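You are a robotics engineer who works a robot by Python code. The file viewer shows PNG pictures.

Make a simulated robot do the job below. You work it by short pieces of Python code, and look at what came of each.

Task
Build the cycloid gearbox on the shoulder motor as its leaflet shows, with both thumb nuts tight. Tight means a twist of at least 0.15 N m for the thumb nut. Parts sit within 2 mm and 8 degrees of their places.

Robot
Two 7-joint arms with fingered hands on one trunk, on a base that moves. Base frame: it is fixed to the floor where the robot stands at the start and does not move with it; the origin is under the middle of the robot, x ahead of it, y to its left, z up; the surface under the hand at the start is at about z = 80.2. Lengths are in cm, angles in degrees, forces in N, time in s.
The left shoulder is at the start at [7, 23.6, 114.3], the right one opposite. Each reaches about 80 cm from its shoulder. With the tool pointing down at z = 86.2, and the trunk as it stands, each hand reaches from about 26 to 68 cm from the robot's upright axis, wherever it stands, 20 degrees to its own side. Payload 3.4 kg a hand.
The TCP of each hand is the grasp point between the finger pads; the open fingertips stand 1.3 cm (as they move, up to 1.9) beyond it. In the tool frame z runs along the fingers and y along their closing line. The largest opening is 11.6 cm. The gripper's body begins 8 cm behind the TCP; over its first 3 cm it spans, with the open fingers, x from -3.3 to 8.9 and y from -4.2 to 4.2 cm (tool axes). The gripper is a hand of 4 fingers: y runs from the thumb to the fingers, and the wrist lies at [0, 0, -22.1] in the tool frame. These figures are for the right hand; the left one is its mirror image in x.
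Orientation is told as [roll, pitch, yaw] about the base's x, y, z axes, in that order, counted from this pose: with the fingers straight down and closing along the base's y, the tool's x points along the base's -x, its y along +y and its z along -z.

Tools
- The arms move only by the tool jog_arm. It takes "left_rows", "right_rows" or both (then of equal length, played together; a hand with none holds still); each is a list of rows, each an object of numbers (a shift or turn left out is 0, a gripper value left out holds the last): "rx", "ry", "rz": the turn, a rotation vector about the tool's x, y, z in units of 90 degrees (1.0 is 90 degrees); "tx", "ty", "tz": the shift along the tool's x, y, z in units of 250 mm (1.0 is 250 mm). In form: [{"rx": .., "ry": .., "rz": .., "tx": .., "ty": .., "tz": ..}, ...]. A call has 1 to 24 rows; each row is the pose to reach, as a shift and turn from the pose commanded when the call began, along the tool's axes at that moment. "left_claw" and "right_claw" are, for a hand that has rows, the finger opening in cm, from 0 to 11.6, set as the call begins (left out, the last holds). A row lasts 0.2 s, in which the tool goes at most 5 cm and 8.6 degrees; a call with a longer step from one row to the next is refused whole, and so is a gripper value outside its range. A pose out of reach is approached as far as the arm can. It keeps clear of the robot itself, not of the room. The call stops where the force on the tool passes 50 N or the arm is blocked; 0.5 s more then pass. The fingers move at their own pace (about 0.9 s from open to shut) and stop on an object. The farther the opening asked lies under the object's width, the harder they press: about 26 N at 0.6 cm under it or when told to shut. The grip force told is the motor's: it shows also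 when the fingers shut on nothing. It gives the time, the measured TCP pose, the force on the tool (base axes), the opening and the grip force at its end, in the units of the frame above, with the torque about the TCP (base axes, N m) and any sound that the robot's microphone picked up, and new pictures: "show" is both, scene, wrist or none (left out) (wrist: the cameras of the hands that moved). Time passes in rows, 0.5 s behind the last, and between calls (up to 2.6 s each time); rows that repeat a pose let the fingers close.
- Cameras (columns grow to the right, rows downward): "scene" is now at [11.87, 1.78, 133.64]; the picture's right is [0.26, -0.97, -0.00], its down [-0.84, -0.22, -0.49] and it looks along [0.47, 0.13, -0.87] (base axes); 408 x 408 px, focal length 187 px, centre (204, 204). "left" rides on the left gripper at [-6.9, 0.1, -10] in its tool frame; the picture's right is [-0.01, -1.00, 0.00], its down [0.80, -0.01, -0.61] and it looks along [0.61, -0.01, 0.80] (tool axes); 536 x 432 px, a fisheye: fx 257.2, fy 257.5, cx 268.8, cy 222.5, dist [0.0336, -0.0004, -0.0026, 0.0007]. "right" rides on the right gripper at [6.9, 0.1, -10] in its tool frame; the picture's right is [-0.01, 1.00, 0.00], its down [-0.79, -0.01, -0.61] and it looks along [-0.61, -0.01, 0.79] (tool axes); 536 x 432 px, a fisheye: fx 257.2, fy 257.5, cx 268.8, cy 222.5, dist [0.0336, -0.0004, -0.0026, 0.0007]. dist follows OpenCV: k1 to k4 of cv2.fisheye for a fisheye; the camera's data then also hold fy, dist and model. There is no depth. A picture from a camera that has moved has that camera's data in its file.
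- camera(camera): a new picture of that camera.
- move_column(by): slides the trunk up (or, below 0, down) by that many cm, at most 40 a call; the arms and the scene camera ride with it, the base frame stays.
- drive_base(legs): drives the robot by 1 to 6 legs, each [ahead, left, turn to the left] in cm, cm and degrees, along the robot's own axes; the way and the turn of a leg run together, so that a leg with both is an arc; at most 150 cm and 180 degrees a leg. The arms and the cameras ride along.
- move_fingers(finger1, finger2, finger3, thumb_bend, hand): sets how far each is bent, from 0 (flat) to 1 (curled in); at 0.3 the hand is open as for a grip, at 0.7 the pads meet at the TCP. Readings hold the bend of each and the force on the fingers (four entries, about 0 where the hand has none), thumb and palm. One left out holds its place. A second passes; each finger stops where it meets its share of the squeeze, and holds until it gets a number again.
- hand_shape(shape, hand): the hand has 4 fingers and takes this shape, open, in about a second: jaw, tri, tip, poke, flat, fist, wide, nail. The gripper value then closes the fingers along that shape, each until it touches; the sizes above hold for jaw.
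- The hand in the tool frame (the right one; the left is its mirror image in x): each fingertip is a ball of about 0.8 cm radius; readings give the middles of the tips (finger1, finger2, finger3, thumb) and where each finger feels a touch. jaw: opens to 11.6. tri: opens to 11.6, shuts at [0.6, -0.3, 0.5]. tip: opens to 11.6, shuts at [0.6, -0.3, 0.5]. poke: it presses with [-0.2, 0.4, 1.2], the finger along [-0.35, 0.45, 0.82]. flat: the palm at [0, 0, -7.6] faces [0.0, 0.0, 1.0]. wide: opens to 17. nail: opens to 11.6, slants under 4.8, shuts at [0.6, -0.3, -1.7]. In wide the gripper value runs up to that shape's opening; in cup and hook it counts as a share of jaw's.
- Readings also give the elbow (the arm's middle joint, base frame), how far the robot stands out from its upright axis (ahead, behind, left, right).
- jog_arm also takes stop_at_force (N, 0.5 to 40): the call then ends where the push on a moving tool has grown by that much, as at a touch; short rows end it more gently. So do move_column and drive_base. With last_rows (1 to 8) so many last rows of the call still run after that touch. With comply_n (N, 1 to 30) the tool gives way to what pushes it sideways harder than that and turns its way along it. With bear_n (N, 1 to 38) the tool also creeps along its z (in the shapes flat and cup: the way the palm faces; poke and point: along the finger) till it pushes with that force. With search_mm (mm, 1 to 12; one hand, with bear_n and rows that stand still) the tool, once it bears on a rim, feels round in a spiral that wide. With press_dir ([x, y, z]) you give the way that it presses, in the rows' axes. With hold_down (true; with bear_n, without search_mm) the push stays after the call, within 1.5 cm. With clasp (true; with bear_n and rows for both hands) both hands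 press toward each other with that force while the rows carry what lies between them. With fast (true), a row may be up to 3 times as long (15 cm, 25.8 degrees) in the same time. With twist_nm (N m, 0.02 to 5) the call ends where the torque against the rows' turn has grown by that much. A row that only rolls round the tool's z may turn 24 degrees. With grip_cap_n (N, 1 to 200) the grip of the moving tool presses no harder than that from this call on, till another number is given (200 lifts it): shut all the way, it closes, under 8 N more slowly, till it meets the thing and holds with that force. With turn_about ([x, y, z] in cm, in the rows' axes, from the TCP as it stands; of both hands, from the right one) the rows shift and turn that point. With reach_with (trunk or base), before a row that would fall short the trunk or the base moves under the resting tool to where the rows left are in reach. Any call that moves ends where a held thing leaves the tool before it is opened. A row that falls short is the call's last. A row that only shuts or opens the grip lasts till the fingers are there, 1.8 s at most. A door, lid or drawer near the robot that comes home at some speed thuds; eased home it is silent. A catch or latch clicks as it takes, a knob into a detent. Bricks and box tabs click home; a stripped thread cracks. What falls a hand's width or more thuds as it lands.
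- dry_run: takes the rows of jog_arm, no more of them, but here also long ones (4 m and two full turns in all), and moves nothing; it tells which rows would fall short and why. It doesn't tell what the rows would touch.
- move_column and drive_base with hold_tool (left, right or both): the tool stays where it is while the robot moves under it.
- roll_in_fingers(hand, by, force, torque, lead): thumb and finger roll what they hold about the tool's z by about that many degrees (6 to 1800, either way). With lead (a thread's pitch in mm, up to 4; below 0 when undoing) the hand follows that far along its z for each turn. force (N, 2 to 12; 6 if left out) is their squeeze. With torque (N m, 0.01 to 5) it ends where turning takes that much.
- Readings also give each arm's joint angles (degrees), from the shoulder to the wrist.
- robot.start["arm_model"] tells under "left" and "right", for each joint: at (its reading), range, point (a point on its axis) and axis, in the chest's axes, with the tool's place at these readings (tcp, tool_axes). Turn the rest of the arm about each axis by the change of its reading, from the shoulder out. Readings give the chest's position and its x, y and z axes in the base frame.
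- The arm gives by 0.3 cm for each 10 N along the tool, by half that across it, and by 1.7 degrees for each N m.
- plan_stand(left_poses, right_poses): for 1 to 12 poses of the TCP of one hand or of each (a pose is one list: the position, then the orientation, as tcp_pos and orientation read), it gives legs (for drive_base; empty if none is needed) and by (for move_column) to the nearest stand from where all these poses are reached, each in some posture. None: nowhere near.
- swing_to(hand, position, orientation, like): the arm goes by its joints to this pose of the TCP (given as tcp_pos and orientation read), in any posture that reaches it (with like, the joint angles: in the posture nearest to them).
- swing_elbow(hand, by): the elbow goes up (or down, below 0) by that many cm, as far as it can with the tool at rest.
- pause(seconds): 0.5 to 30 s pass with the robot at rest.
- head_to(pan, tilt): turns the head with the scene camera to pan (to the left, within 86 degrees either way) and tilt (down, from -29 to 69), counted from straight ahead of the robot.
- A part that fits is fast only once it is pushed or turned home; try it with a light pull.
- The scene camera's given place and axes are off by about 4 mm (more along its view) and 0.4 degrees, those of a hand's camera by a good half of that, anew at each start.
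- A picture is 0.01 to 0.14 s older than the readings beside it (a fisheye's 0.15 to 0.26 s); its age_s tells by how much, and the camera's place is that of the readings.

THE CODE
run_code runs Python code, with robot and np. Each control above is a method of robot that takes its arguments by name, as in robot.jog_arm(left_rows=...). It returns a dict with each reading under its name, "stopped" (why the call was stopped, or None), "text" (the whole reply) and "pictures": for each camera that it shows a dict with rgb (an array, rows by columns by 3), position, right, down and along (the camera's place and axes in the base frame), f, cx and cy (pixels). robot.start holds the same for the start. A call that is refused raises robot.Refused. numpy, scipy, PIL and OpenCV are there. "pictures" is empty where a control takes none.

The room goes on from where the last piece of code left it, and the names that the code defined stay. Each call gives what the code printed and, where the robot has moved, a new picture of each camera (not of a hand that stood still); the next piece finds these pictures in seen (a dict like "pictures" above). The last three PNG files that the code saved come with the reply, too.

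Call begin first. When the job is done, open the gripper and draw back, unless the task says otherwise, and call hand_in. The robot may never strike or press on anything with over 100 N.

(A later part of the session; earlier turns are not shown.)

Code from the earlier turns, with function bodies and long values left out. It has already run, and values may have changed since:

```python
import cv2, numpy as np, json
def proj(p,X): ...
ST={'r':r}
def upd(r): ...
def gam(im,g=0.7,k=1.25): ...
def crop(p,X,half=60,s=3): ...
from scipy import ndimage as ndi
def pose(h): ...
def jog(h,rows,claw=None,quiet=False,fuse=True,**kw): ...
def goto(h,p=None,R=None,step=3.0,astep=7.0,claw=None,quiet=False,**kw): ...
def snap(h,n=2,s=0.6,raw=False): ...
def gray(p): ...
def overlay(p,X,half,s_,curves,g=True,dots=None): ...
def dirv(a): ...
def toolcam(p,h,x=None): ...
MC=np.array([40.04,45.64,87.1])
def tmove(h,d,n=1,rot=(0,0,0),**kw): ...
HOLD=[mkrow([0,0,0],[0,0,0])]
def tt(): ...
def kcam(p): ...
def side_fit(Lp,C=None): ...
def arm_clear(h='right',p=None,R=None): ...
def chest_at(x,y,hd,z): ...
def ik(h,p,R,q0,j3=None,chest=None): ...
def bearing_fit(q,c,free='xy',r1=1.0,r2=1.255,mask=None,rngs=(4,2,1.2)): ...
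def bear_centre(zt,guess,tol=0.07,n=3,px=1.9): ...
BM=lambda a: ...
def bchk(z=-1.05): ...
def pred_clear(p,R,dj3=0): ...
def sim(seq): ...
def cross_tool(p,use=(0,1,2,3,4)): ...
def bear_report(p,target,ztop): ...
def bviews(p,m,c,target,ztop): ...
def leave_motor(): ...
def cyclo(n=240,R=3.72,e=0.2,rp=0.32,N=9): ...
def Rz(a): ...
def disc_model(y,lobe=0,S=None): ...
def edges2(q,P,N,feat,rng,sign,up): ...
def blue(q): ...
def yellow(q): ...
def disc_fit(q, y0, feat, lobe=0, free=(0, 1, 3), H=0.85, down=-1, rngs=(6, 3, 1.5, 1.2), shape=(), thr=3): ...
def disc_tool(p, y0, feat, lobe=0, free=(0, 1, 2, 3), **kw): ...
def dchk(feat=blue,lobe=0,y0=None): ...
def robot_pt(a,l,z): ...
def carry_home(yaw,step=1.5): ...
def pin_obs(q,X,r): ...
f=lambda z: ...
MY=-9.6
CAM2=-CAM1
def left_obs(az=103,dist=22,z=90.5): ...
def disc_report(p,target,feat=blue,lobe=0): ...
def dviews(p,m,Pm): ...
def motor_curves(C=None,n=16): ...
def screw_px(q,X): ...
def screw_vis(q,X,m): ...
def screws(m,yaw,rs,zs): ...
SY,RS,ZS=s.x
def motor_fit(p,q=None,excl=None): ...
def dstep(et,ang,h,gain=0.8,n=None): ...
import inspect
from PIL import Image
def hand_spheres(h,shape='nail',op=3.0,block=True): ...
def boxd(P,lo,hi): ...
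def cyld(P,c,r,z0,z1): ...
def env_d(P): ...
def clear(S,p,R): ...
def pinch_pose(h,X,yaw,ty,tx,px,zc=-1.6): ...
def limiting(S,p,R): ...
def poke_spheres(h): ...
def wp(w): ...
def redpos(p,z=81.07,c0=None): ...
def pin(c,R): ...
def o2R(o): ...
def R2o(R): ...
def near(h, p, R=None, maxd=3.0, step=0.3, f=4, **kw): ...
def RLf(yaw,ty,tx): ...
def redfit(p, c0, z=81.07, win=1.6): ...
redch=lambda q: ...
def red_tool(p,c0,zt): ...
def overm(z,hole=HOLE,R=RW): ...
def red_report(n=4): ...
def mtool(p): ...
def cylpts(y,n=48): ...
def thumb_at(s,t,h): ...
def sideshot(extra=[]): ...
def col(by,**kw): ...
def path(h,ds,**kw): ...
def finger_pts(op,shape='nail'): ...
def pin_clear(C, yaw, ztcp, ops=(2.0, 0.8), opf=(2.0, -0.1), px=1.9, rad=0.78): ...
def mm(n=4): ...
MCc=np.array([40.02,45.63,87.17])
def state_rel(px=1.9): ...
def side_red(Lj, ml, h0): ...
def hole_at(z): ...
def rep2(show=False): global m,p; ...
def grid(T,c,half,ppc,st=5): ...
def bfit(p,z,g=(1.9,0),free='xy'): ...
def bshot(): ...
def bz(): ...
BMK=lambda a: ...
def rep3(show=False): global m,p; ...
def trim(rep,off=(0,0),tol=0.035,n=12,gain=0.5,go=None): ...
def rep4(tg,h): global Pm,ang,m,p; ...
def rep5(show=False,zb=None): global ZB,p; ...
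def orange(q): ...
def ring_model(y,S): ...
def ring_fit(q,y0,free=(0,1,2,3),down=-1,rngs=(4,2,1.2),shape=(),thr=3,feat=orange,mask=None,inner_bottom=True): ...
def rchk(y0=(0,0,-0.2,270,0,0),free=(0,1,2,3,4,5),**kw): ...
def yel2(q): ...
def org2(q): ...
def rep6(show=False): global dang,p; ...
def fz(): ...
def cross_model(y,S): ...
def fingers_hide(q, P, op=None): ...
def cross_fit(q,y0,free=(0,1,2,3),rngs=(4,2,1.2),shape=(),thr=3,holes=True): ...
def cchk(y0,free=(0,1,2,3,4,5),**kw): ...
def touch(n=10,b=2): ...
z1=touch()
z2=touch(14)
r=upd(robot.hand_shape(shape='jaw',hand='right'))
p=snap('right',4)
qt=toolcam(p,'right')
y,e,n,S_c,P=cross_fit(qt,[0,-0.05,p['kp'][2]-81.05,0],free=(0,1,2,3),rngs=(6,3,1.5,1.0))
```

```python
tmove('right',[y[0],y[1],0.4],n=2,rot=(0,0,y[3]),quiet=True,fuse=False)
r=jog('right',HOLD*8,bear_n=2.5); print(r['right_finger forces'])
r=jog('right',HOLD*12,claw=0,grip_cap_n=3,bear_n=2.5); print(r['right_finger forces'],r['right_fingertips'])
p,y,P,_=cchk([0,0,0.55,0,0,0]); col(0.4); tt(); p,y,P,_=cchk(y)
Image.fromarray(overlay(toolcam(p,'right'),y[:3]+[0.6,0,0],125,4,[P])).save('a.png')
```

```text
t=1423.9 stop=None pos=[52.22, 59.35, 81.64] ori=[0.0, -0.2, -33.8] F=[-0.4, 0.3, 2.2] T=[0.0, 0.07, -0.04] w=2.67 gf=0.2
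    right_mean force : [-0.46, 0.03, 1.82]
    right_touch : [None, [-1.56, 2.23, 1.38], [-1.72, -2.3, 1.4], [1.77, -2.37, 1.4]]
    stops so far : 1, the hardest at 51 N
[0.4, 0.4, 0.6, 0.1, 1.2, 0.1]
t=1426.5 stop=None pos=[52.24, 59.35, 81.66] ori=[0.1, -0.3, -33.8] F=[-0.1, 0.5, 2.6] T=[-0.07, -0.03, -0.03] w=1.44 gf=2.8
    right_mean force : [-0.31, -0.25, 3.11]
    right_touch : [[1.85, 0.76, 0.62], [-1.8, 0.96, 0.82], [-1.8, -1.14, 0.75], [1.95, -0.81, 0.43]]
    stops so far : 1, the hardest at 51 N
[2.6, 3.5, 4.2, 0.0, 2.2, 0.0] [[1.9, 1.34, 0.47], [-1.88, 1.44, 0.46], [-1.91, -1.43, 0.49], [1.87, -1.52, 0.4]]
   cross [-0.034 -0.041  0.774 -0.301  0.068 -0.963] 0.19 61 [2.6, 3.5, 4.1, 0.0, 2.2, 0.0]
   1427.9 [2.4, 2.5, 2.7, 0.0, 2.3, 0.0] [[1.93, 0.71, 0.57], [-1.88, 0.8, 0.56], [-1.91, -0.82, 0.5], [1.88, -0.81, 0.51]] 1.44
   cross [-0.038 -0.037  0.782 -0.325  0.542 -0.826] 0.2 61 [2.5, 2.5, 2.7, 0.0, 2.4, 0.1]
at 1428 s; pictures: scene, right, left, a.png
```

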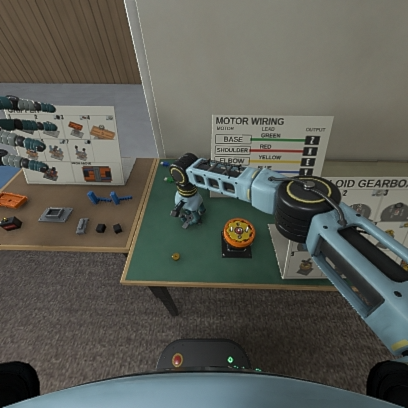

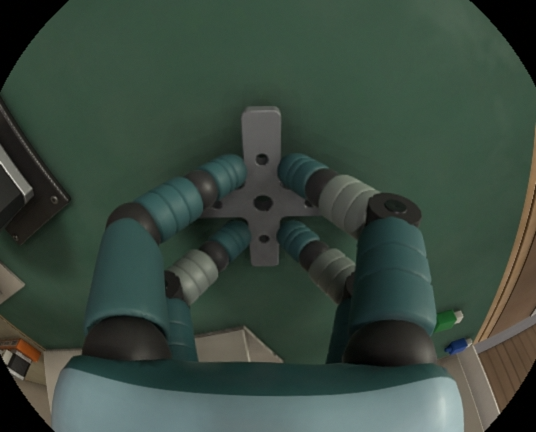

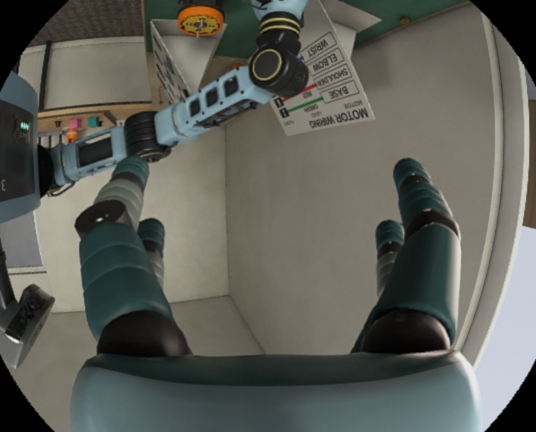

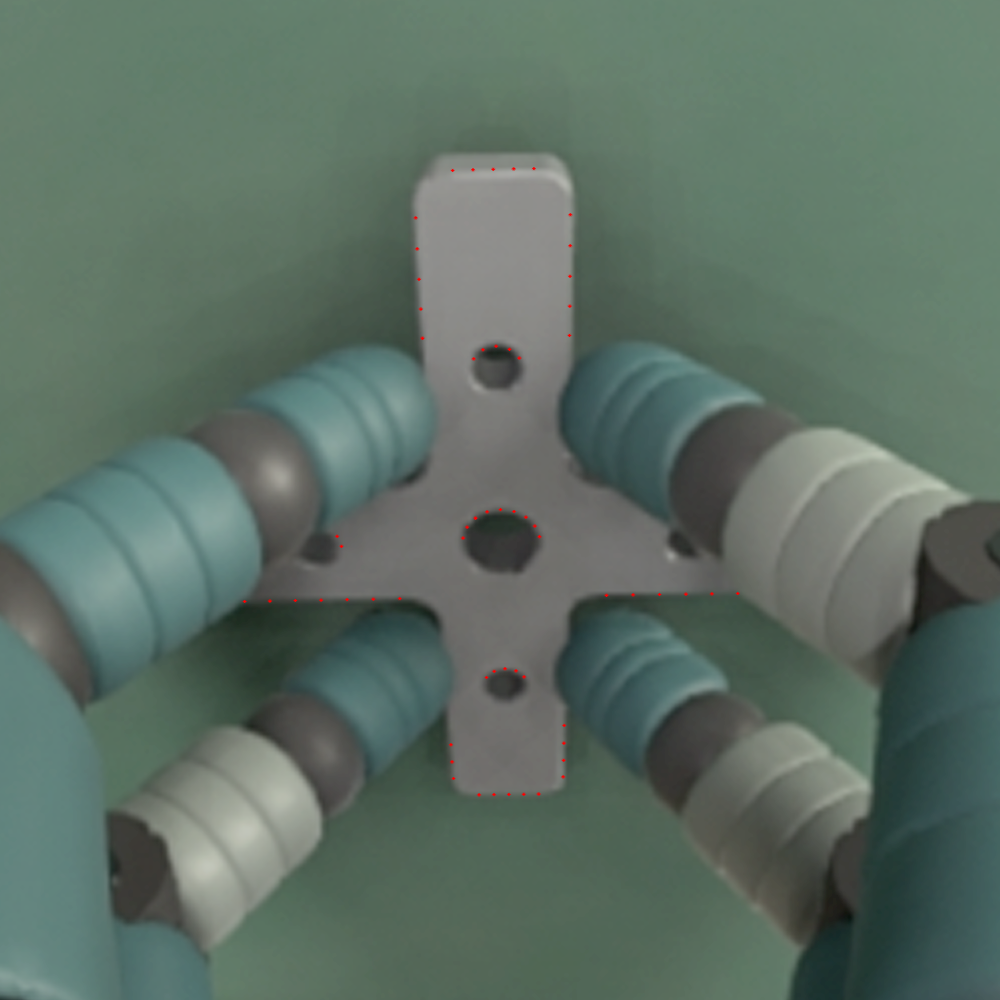

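```python
_cm=cross_model
def cross_model(y,S):
    P,N,K,R=_cm(y,S); keep=~((K==0)&(N[:,0]>0.9)&(P[:,0]>3)); return P[keep],N[keep],K[keep],R
p,y,P,_=cchk([0.05,-0.04,0.55,-0.3,0,0])
for i in range(3):
    path('right',[[0.7,0,0.1],[2,0,0.3],[2.7,0,0.6],[2.7,0,0.6],[2,0.7,0.3],[0.7,2,0.1],[0,2.7,0],[0,2.7,0],[0,2,0],[0,0.7,0],[0,0,0]],quiet=True); tt(); p,y,P,_=cchk(y)
Image.fromarray(overlay(toolcam(p,'right'),y[:3]+[0.6,0,0],125,4,[P])).save('a.png')
```

```text
cross [ 0.078 -0.028  0.593 -0.212  0.627  0.281] 0.11 57 [2.4, 2.6, 2.7, 0.1, 2.2, 0.0]
   1431.7 [2.4, 2.4, 2.6, 0.0, 2.3, 0.1] [[1.94, 0.84, 0.52], [-1.82, 0.78, 0.59], [-1.9, -0.82, 0.46], [1.89, -0.84, 0.46]] 1.45
   cross [ 0.069 -0.028  0.603 -0.196  0.958  0.316] 0.17 57 [2.4, 2.4, 2.6, 0.0, 2.4, 0.0]
   1434.9 [2.2, 2.2, 2.5, 0.1, 2.2, 0.1] [[1.94, 0.88, 0.45], [-1.86, 0.83, 0.64], [-1.91, -0.81, 0.49], [1.9, -0.82, 0.55]] 1.45
   cross [ 0.068 -0.022  0.593 -0.179  1.143  0.418] 0.19 57 [2.4, 2.4, 2.5, 0.0, 2.1, 0.0]
   1438.2 [2.3, 2.2, 2.5, 0.1, 2.1, 0.0] [[1.82, 0.77, 0.49], [-1.91, 0.86, 0.63], [-1.84, -0.79, 0.48], [1.86, -0.79, 0.54]] 1.45
   cross [ 0.071 -0.013  0.579 -0.182  1.294  0.56 ] 0.19 57 [2.4, 2.2, 2.4, 0.0, 2.3, 0.1]
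at 1439 s; pictures: scene, a.png
```

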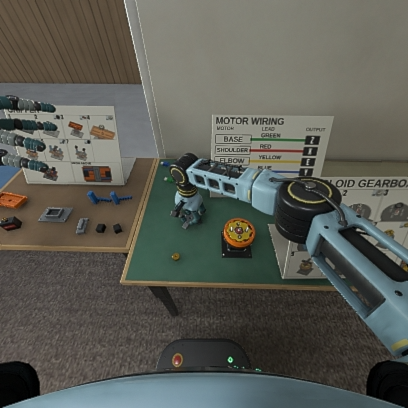

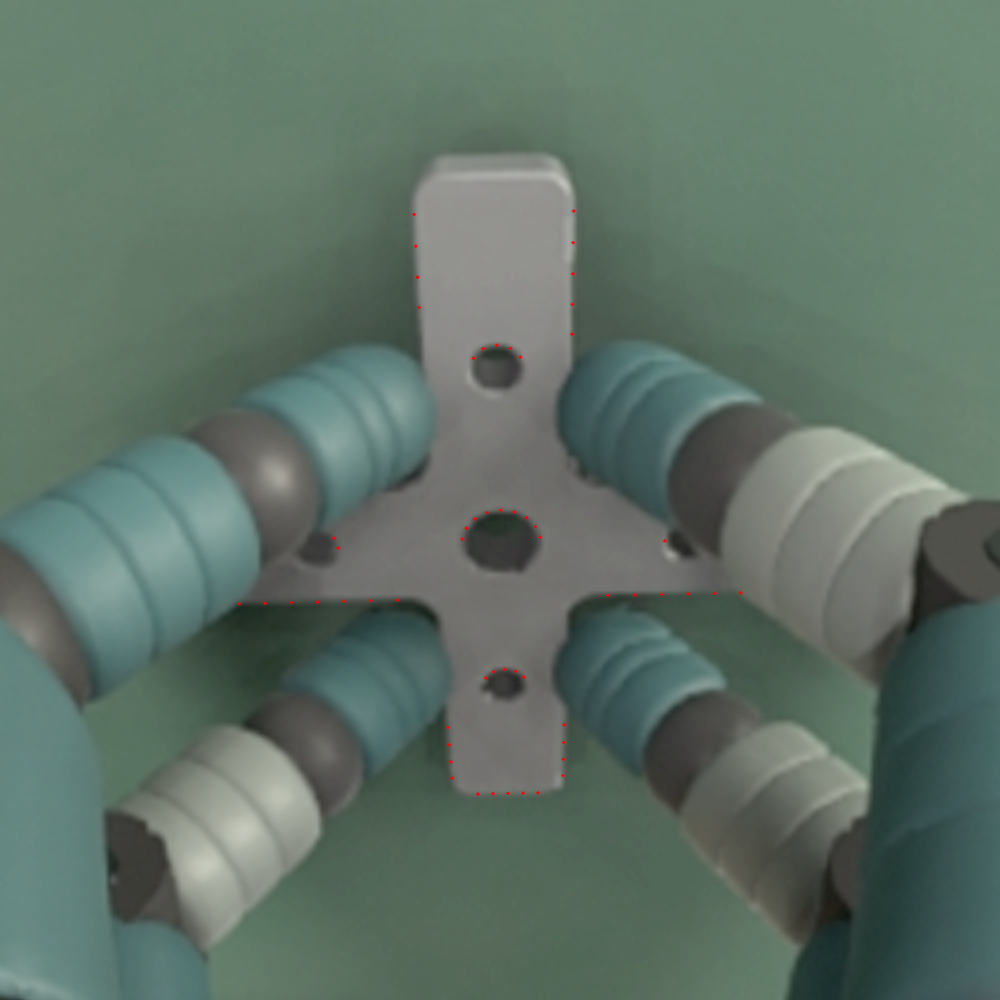

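```python
CT=y.copy()
goto('right',pose('right')[0]+[0,0,12],step=1.2,quiet=True); tt()
YW=-9.6-0.2; RW=o2R([0,0,YW])
goto('right',[MCc[0]+0.07,MCc[1]-0.04,93.2],RW,step=1.2,astep=4,quiet=True); tt(); arm_clear('right')
left_obs(az=100,dist=24,z=91.8)
p,y,P,_=cchk(CT); CT=y.copy(); qt=toolcam(p,'right'); yt0=p['kR'].T@(MCc+CAM2+[0,0,1.85]-p['kp'])
yd,e,n,_,Pd=disc_tool(p,list(yt0)+[0],yel2,22.5,free=(0,1,2,3),rngs=(4,2,1.2)); print(yt0,yd,e,n)
yr,e,n,_,Pr=ring_fit(qt,list(yt0-[0,0.2,0])+[270.5],free=(0,1,2,3),down=1,feat=org2,inner_bottom=False); print(yr,e,n)
Image.fromarray(overlay(qt,y[:3]+[1,0,0],105,5,[P,Pd[::2],Pr[::2]])).save('b.png')
Lj=snap('left',3); Image.fromarray(gam(crop(Lj,MC+[0,0,2.8],75,8))[::-1,::-1][250:900]).save('a.png')
```

```text
1441.3 [2.4, 2.2, 2.3, 0.1, 2.2, 0.0] [[1.83, 0.77, 0.57], [-1.85, 0.72, 0.59], [-1.89, -0.77, 0.48], [1.89, -0.83, 0.53]] 1.45
   1445.0 [2.2, 2.0, 2.2, 0.1, 2.2, 0.0] [[1.84, 0.84, 0.55], [-1.88, 0.77, 0.59], [-1.92, -0.83, 0.57], [1.87, -0.79, 0.51]] 1.45
   elbow [ 23.17  19.76 117.92] forearm axis {'gear': 12.9, 'wiring': 35.6} hand axis {'gear': 12.8, 'wiring': 29.1} hand surface {'gear': 5.8, 'wiring': 22.6}
   cross [ 0.063 -0.022  0.632 -0.048  2.685  0.133] 0.27 53 [2.2, 2.2, 2.1, 0.1, 2.2, 0.1]
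[0.067 0.163 4.277] [0.004 0.024 4.051 0.343] 0.39333171288843355 39
[  0.199  -0.185   4.155 269.077] 0.2072329207132797 86
at 1451 s; pictures: scene, right, left, b.png, a.png
```

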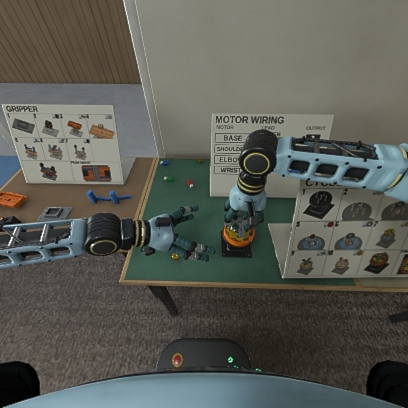

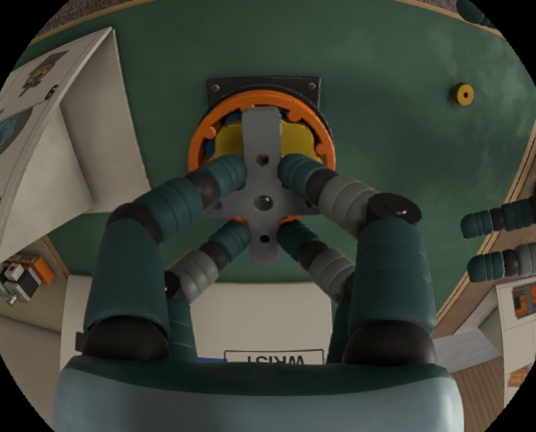

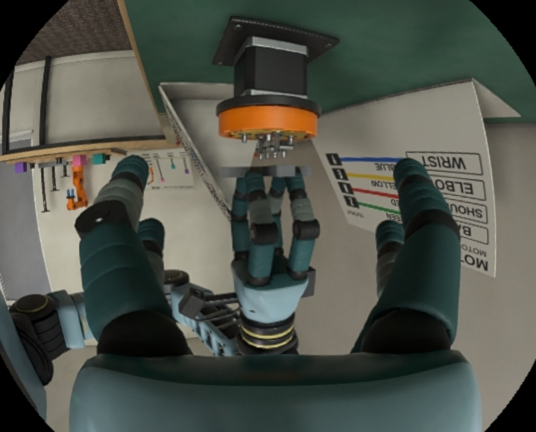

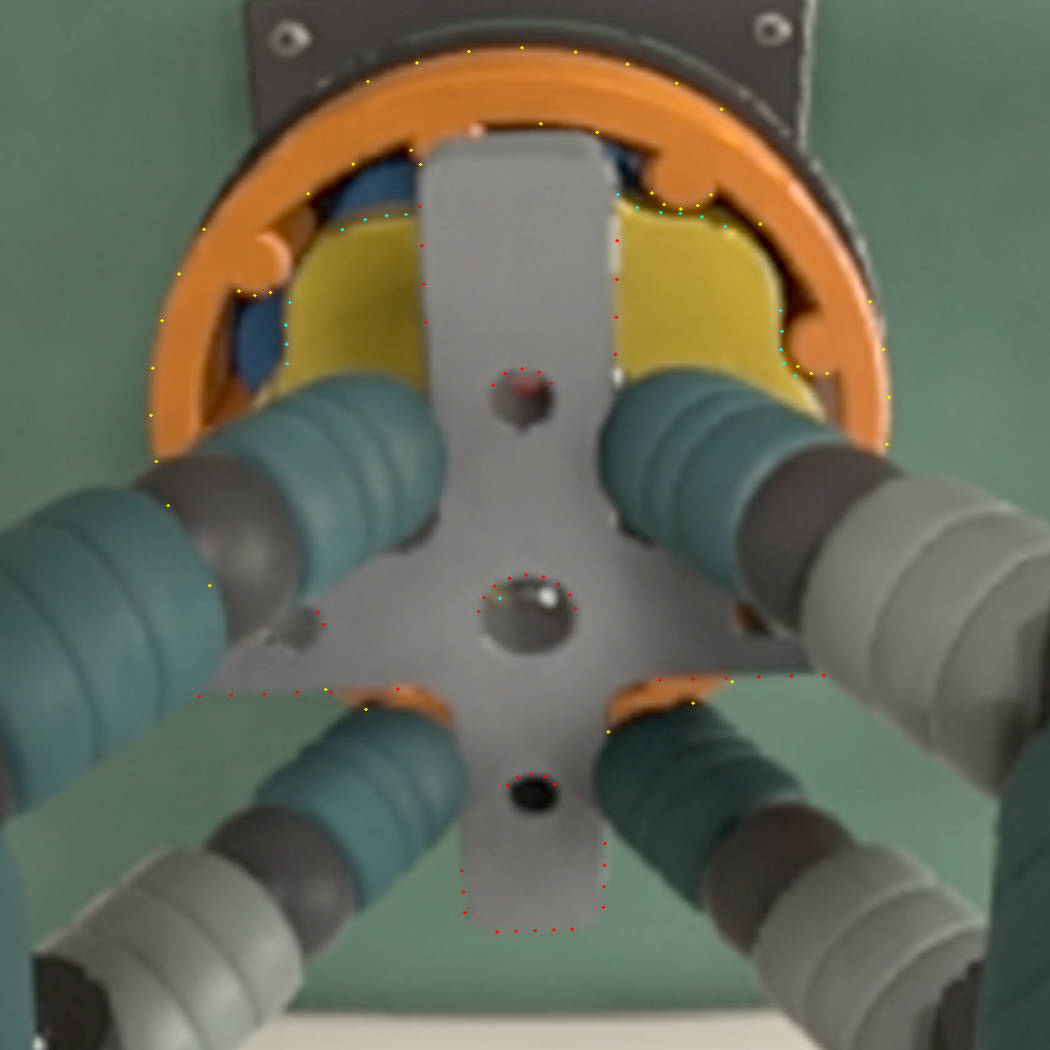

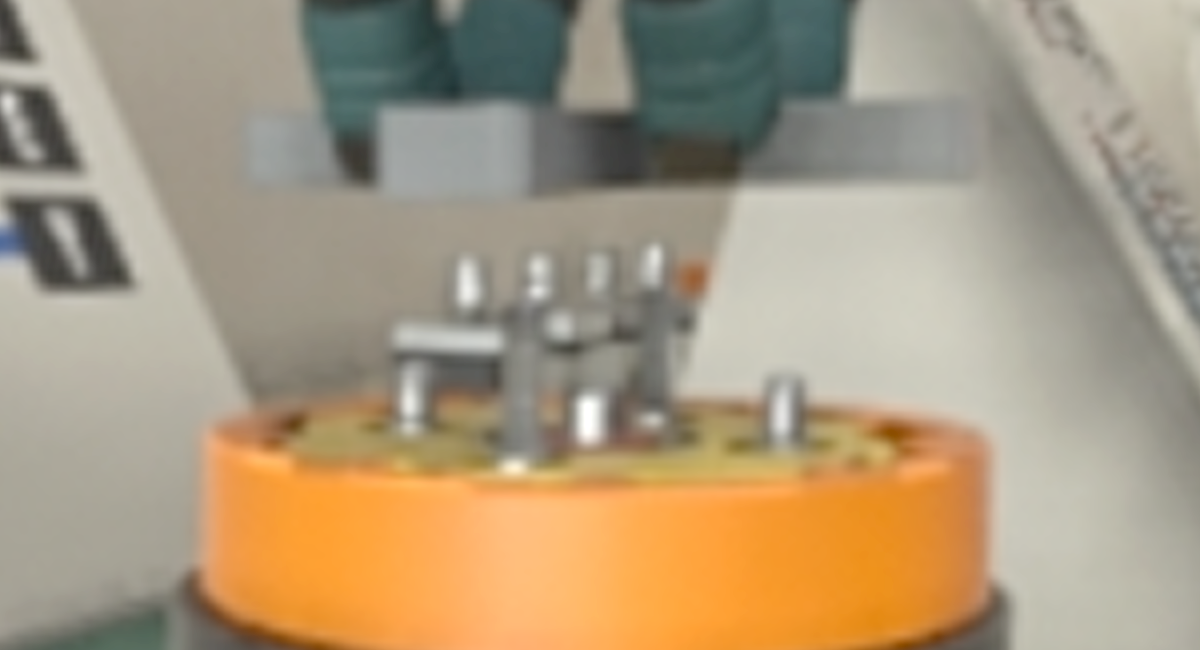

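```python
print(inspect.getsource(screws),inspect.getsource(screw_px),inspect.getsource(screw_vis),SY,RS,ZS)
left_obs(az=80.4,dist=21,z=91.8)
tmove('right',[-5.5,0,0],n=6,quiet=True); tt()
p=snap('right',6); PC1=p; q=kcam(p)
Image.fromarray(overlay(q,MCc+[0,0,2],85,6,motor_curves(MCc)[1:3]+[screws(MCc,SY,RS,ZS)])).save('b.png')
Lj=snap('left',4); Image.fromarray(gam(crop(Lj,MC+[0,0,2.8],75,8))[::-1,::-1][250:900]).save('a.png')
```

```text
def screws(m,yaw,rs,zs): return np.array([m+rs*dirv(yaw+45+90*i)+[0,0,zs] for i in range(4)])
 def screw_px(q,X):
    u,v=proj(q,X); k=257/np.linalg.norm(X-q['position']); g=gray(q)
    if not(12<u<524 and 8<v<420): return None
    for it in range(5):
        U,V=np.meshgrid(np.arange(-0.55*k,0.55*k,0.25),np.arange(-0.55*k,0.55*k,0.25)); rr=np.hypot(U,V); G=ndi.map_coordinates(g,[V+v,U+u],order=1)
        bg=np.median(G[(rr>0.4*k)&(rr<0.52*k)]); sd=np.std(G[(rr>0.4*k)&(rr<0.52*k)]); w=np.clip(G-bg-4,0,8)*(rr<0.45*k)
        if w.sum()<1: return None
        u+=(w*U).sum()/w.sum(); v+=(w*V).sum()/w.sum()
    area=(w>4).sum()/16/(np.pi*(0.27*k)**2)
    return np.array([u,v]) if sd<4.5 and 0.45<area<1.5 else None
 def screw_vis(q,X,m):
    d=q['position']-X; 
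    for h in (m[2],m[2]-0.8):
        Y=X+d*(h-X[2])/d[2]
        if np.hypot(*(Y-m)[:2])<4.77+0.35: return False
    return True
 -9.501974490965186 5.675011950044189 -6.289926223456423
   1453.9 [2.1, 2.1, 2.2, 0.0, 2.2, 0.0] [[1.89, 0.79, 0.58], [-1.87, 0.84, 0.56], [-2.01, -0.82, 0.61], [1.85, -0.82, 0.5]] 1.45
at 1455 s; pictures: scene, right, left, b.png, a.png
```

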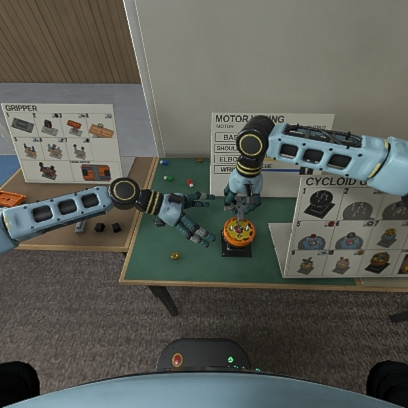

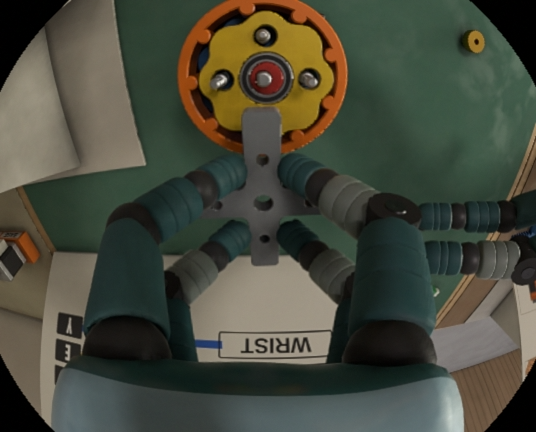

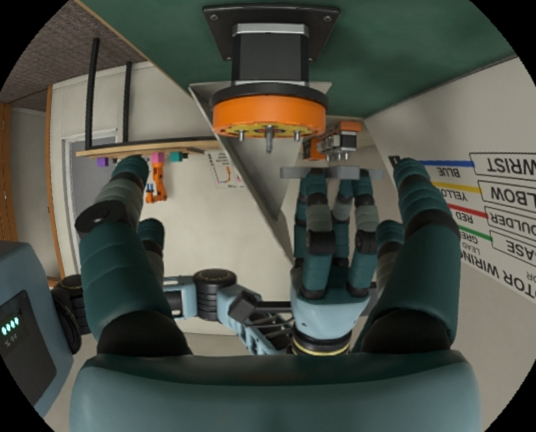

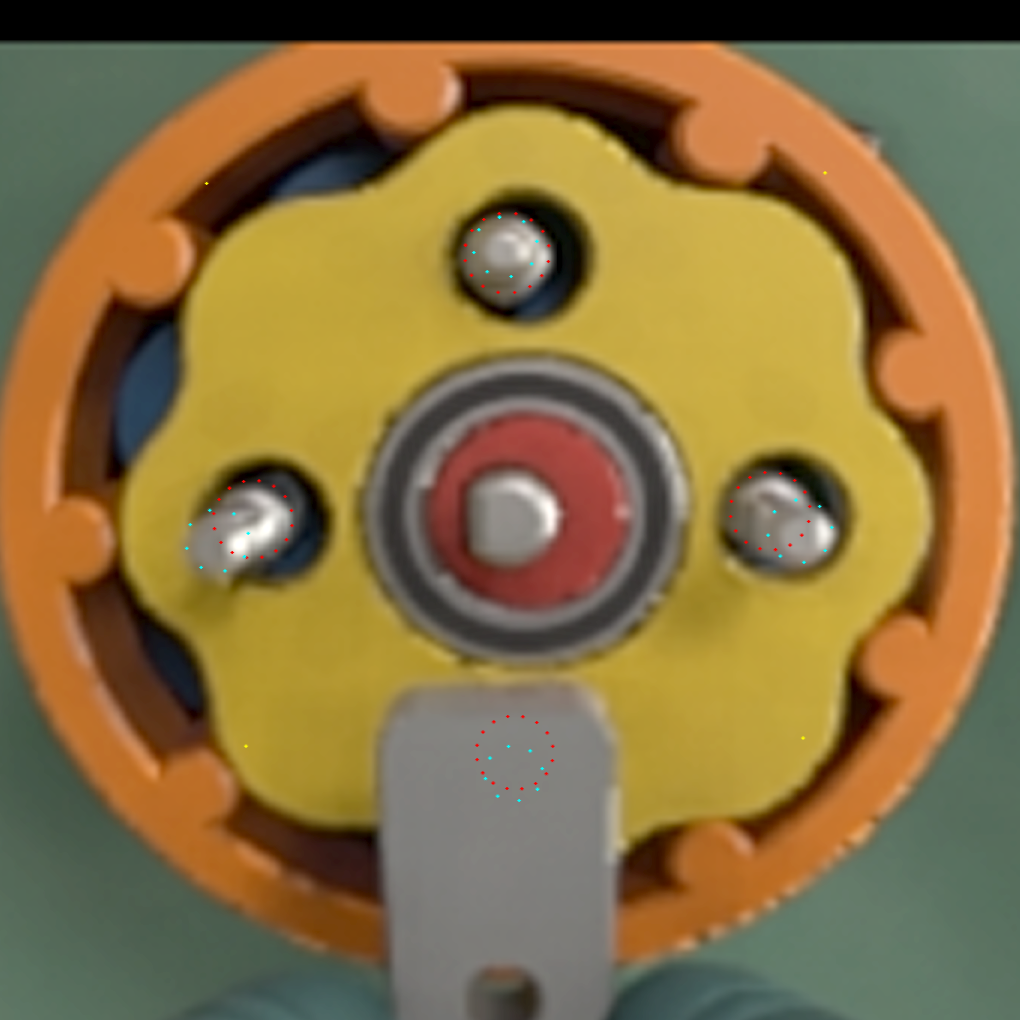

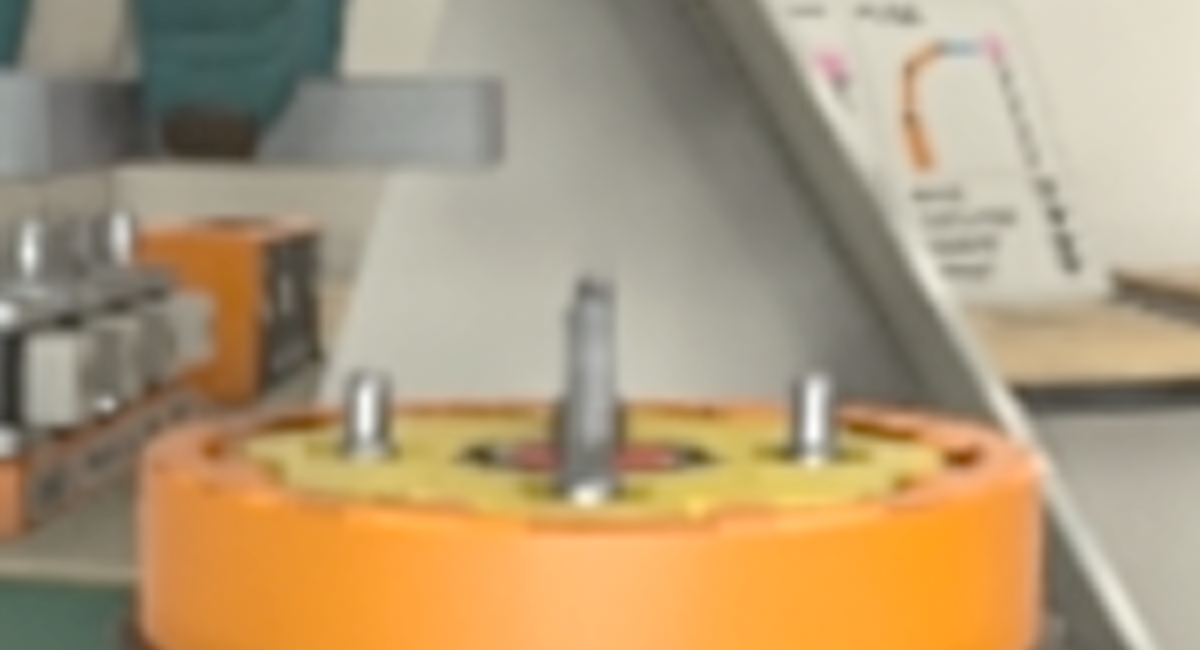

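```python
qt=toolcam(PC1,'right'); ax=PC1['kR'].T@(MCc+[0,0,1.82]-PC1['kp'])
yr,e,n,_,Pr=ring_fit(qt,list(ax)+[270],free=(0,1,2,3),down=1,feat=org2,inner_bottom=False); yd,e2,n2,_,Pd=disc_tool(PC1,list(ax+[0,0.2,0])+[0],yel2,22.5,free=(0,1,2,3),rngs=(3,2,1.2))
yb,e3,k=bearing_fit(qt,ax+[0,0.2,0],'xy',1.02,1.27,mask=lambda a:np.ones(len(a),bool))
print('model axis',ax,'ring',yr,e,n,'disc',yd,e2,n2,'bearing',yb[:3],'model yaw in tool',np.degrees(np.arctan2(*(PC1['kR'].T@dirv(MY+180))[1::-1])))
tmove('right',[5.5,0,0],n=6,quiet=True); tt()
def side_profile(Lj,h0,h1,v=0.0):
    a=np.arange(-6,6,0.02); hs=np.linspace(h0,h1,8); Xs=MLc+a[None,:,None]*dirv(MY)+hs[:,None,None]*np.array([0,0,1.])+v*dirv(MY+90); uv=proj(Lj,Xs)
    return a,np.stack([ndi.map_coordinates(Lj['rgb'][...,c_].astype(float),[uv[...,1],uv[...,0]],order=3).mean(0) for c_ in range(3)],-1)
def side_rect(Lj,h0=0.5,h1=6.5,ppc=100,half=5.5):
    A,B=np.meshgrid(np.arange(half,-half,-1/ppc),np.arange(h1,h0,-1/ppc)); Xs=MLc+A[...,None]*dirv(MY)+B[...,None]*np.array([0,0,1.]); m_=proj(Lj,Xs).astype(np.float32)
    T=np.ascontiguousarray(gam(cv2.remap(Lj['rgb'],m_[...,0],m_[...,1],cv2.INTER_CUBIC)))
    for u_ in(-4.4,-2.245,0,2.245,4.4):
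        for yy in range(0,T.shape[0],16): cv2.circle(T,(int((half-u_)*ppc),yy),1,(255,0,0),-1)
    return T
Lj=snap('left',4); MLc,e=side_fit(Lj); print(MLc,e); Image.fromarray(side_rect(Lj)).save('a.png')
p,y,P,_=cchk(CT); qt=toolcam(p,'right'); ax=p['kR'].T@(MCc+[0,0,1.82]-p['kp'])
yr2,e,n,_,Pr=ring_fit(qt,list(ax)+[270],free=(0,1,2,3),down=1,feat=org2,inner_bottom=False); print(ax,yr2,e,n)
sc=screws(MCc,SY,RS,ZS); q=kcam(p); print([(None if screw_px(q,X_) is None else screw_px(q,X_)-proj(q,X_)) for X_ in sc[1:3]])
```

```text
model axis [5.474 0.011 4.325] ring [  5.472  -0.077   4.125 269.41 ] 0.09778701277431684 78 disc [ 5.44   0.135  4.225 -0.266] 0.19713028860560602 156 bearing [5.418 0.135 4.325] model yaw in tool -0.22859689531805438
   1457.4 [2.2, 2.1, 2.2, 0.0, 2.2, 0.0] [[1.87, 0.79, 0.57], [-1.94, 0.85, 0.62], [-1.91, -0.71, 0.59], [1.82, -0.75, 0.5]] 1.45
[39.777 44.12  87.338] 0.18850623992070809
   cross [ 0.073 -0.015  0.594  0.07   3.39   0.877] 0.24 53 [2.2, 2.1, 2.3, 0.0, 2.2, 0.0]
[ 0.062 -0.025  4.272] [  0.232  -0.255   4.089 269.246] 0.1321320553789835 85
[None, None]
at 1459 s; pictures: scene, right, a.png
```

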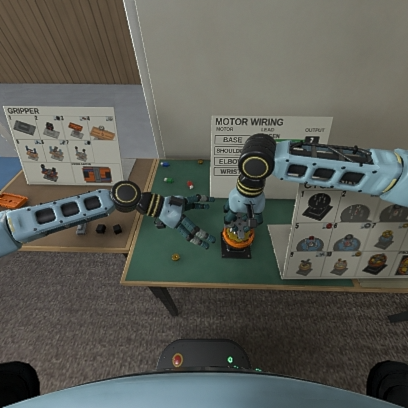

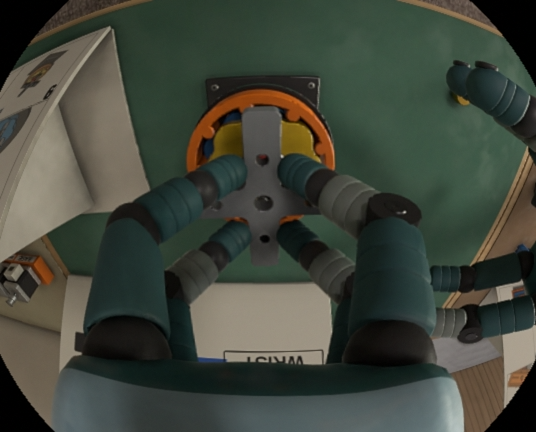

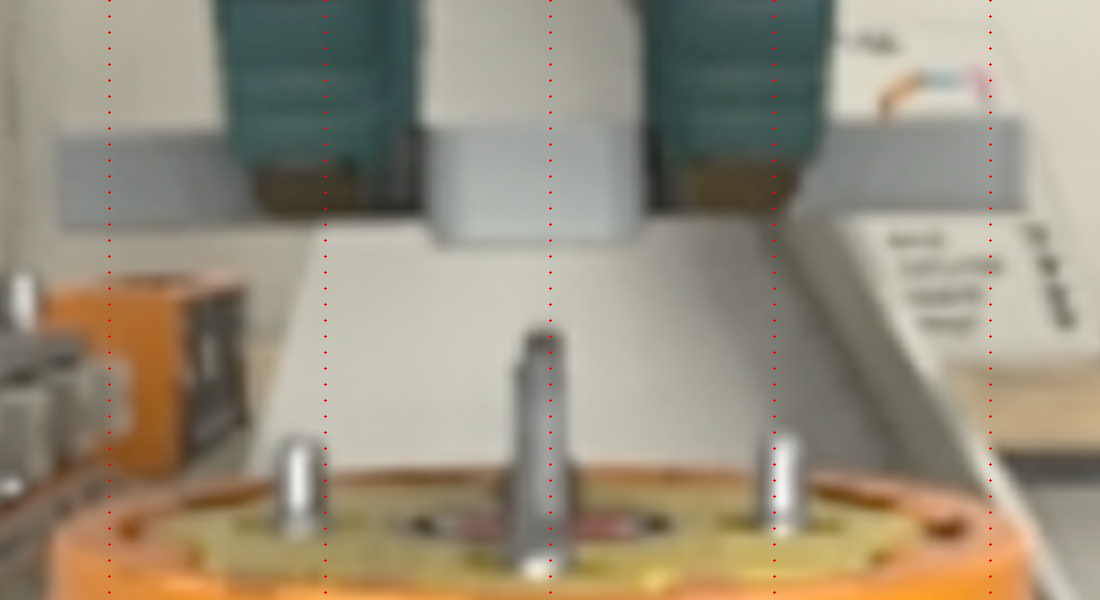

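```python
MLc=MLc+0.085*dirv(MY); ZR=4.09
def rep7(show=False):
    global p,CT
    p=snap('right',4); qt=toolcam(p,'right'); y,e,n,_,P=cross_fit(qt,CT,free=(0,1,3,4),rngs=(3,1.5,1.0)); CT=y
    yr,e2,n2,_,Pr=ring_fit(qt,[0.2,-0.05,ZR,269.3],free=(0,1,2,3),down=1,feat=org2,inner_bottom=False)
    go=np.array([yr[0]-0.14-y[0]-0.5*(ZR-yr[2]),yr[1]+0.012-(y[1]-0.037),0]); print('cross',y.round(3),'ring',yr.round(3),round(e2,2),n2,'| to go',go[:2],'turn %.2f'%(yr[3]+0.36-270-y[3]),ST['r']['right_finger forces'],ST['r']['right_wrist_force'])
    if show:
        Image.fromarray(overlay(qt,y[:3]+[1,0,0],105,5,[P,Pr[::2]])).save('b.png'); Image.fromarray(side_rect(snap('left',4),0.5,5.5)).save('a.png')
    return go
tmove('right',[0,-0.19,0],quiet=True,fuse=False); col(-0.8); ZR-=0.8; go=rep7(True)
```

```text
cross [ 0.048 -0.021  0.632 -0.001  2.548  0.133] ring [  0.127  -0.023   3.266 268.946] 0.2 76 | to go [-0.073  0.047] turn -0.69 [2.2, 2.1, 2.2, 0.0, 2.1, 0.0] [-0.2, 0.6, 0.1]
at 1461 s; pictures: scene, right, left, b.png, a.png
```

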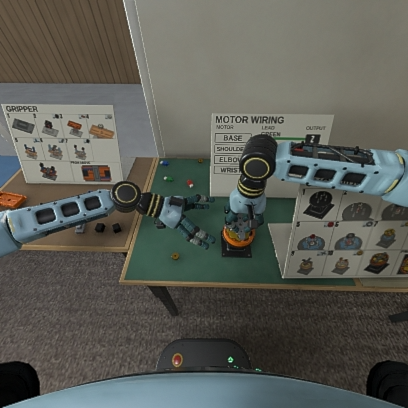

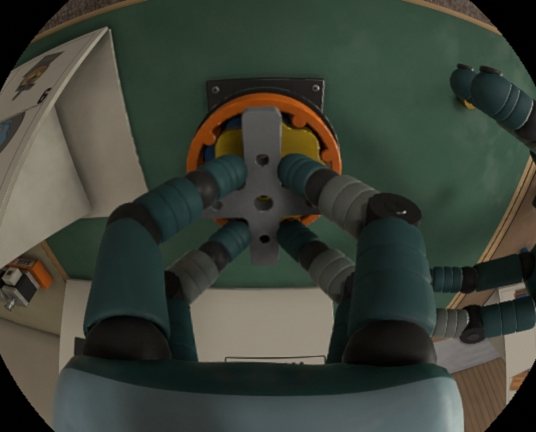

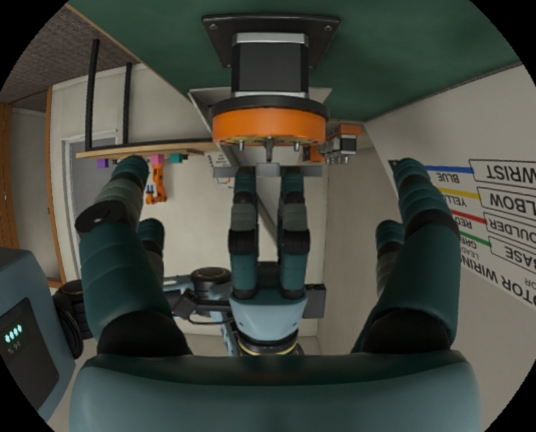

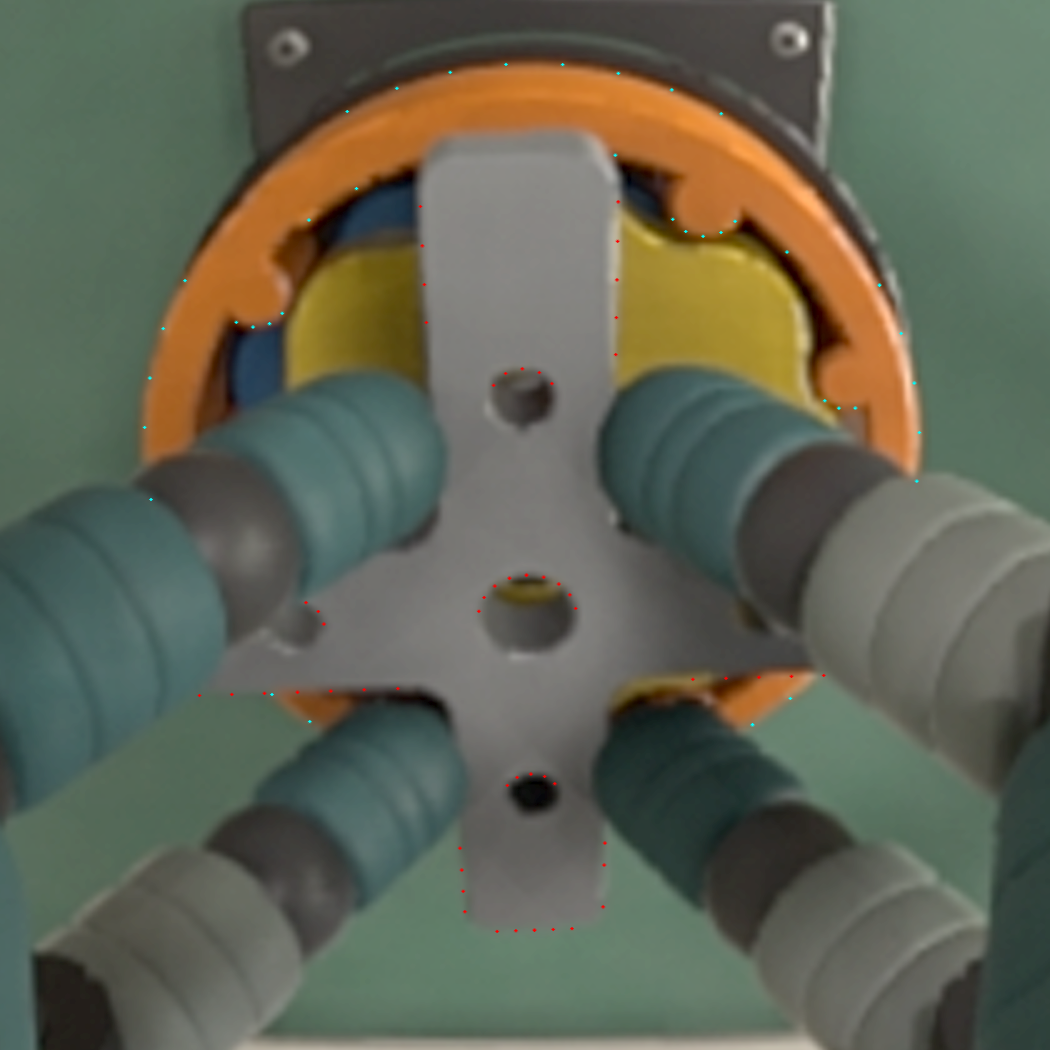

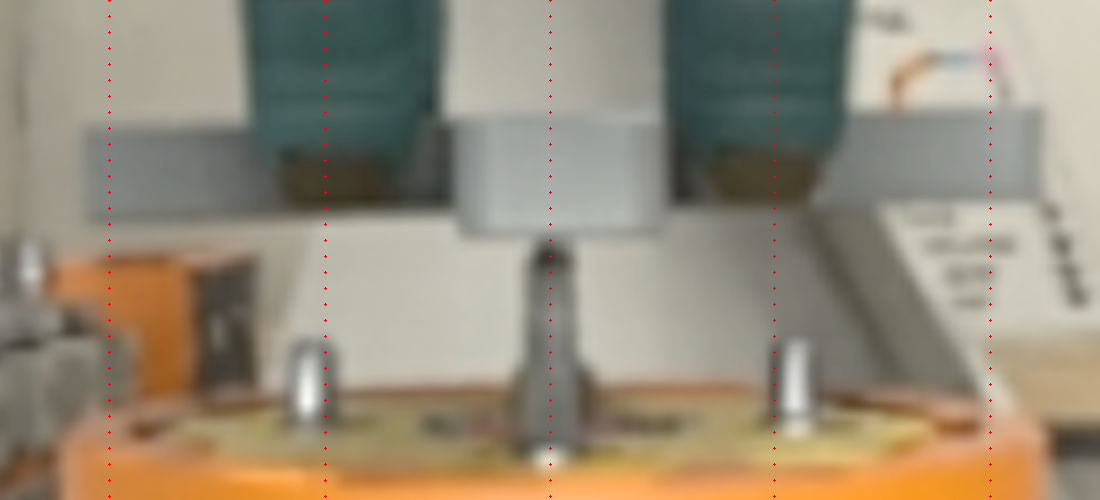

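```python
def edge_at(a,Pf,x0,w=0.22):
    D=np.linalg.norm(ndi.gaussian_filter1d(Pf,2.5,axis=0,order=1),axis=1); s=np.abs(a-x0)<w; i=np.nonzero(s)[0][D[s].argmax()]; ww=np.clip(D[i-5:i+6]-0.6*D[i],0,None); return (a[i-5:i+6]*ww).sum()/ww.sum()
HB=3.45
def side7():
    Lj=snap('left',4); a,Pf=side_profile(Lj,HB+0.2,HB+0.6); e1,e2=edge_at(a,Pf,4.7,0.3),edge_at(a,Pf,-4.85,0.3); n1,n2=edge_at(a,Pf,1.0,0.25),edge_at(a,Pf,-1.1,0.25)
    a,Pr=side_profile(Lj,0.6,1.1); r1,r2=edge_at(a,Pr,4.87,0.25),edge_at(a,Pr,-4.92,0.25)
    a,Pp=side_profile(Lj,1.75,1.95); ps=[edge_at(a,Pp,x_,0.14) for x_ in(2.63,2.15,-2.22,-2.7)]
    a,Ps=side_profile(Lj,2.2,2.5); s1,s2=edge_at(a,Ps,0.25,0.15),edge_at(a,Ps,-0.27,0.15)
    print('   side: cross ends %.3f (w %.2f) near end %.3f | ring %.3f (w %.2f) pins %.3f'%((e1+e2)/2,e1-e2,(n1+n2)/2,(r1+r2)/2,r1-r2,np.mean(ps)),np.round(ps,2),'stud %.3f'%((s1+s2)/2))
    return ((e1+e2)/2-(np.mean(ps)+(s1+s2)/2)/2)/1.075
def rep8(show=False):
    go=rep7(show); xs=side7(); go[0]=0.7*xs+0.3*go[0]; print('   => ',go[:2]); return go
go=rep8()
assert np.hypot(*go[:2])<0.25
go,ok=trim(rep8,tol=0.03,go=go,n=8); print(ok); rep7(True)
```

```text
cross [ 0.049 -0.022  0.632  0.03   2.554  0.133] ring [  0.132  -0.028   3.26  268.983] 0.19 77 | to go [-0.073  0.042] turn -0.69 [2.2, 2.0, 2.1, 0.0, 2.1, 0.1] [-0.3, 0.0, -0.9]
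   side: cross ends -0.129 (w 9.60) near end -0.101 | ring -0.037 (w 9.87) pins -0.074 [ 2.5   2.11 -2.35 -2.55] stud -0.002
   =>  [-0.081  0.042]
cross [ 0.053 -0.02   0.632 -0.01   2.655  0.133] ring [  0.225  -0.071   3.22  269.077] 0.16 78 | to go [-0.003 -0.002] turn -0.55 [2.1, 2.1, 2.2, 0.1, 2.2, 0.1] [-0.8, 0.4, 0.7]
   side: cross ends -0.019 (w 9.64) near end 0.021 | ring -0.038 (w 9.87) pins -0.071 [ 2.5   2.11 -2.35 -2.55] stud -0.000
   =>  [ 0.01  -0.002]
True
cross [ 0.048 -0.021  0.632 -0.062  2.888  0.133] ring [  0.23   -0.071   3.229 269.126] 0.13 79 | to go [ 0.012 -0.   ] turn -0.45 [2.2, 2.0, 2.2, 0.1, 2.3, 0.0] [-0.7, 0.3, 0.2]
at 1465 s; pictures: scene, b.png, a.png
```

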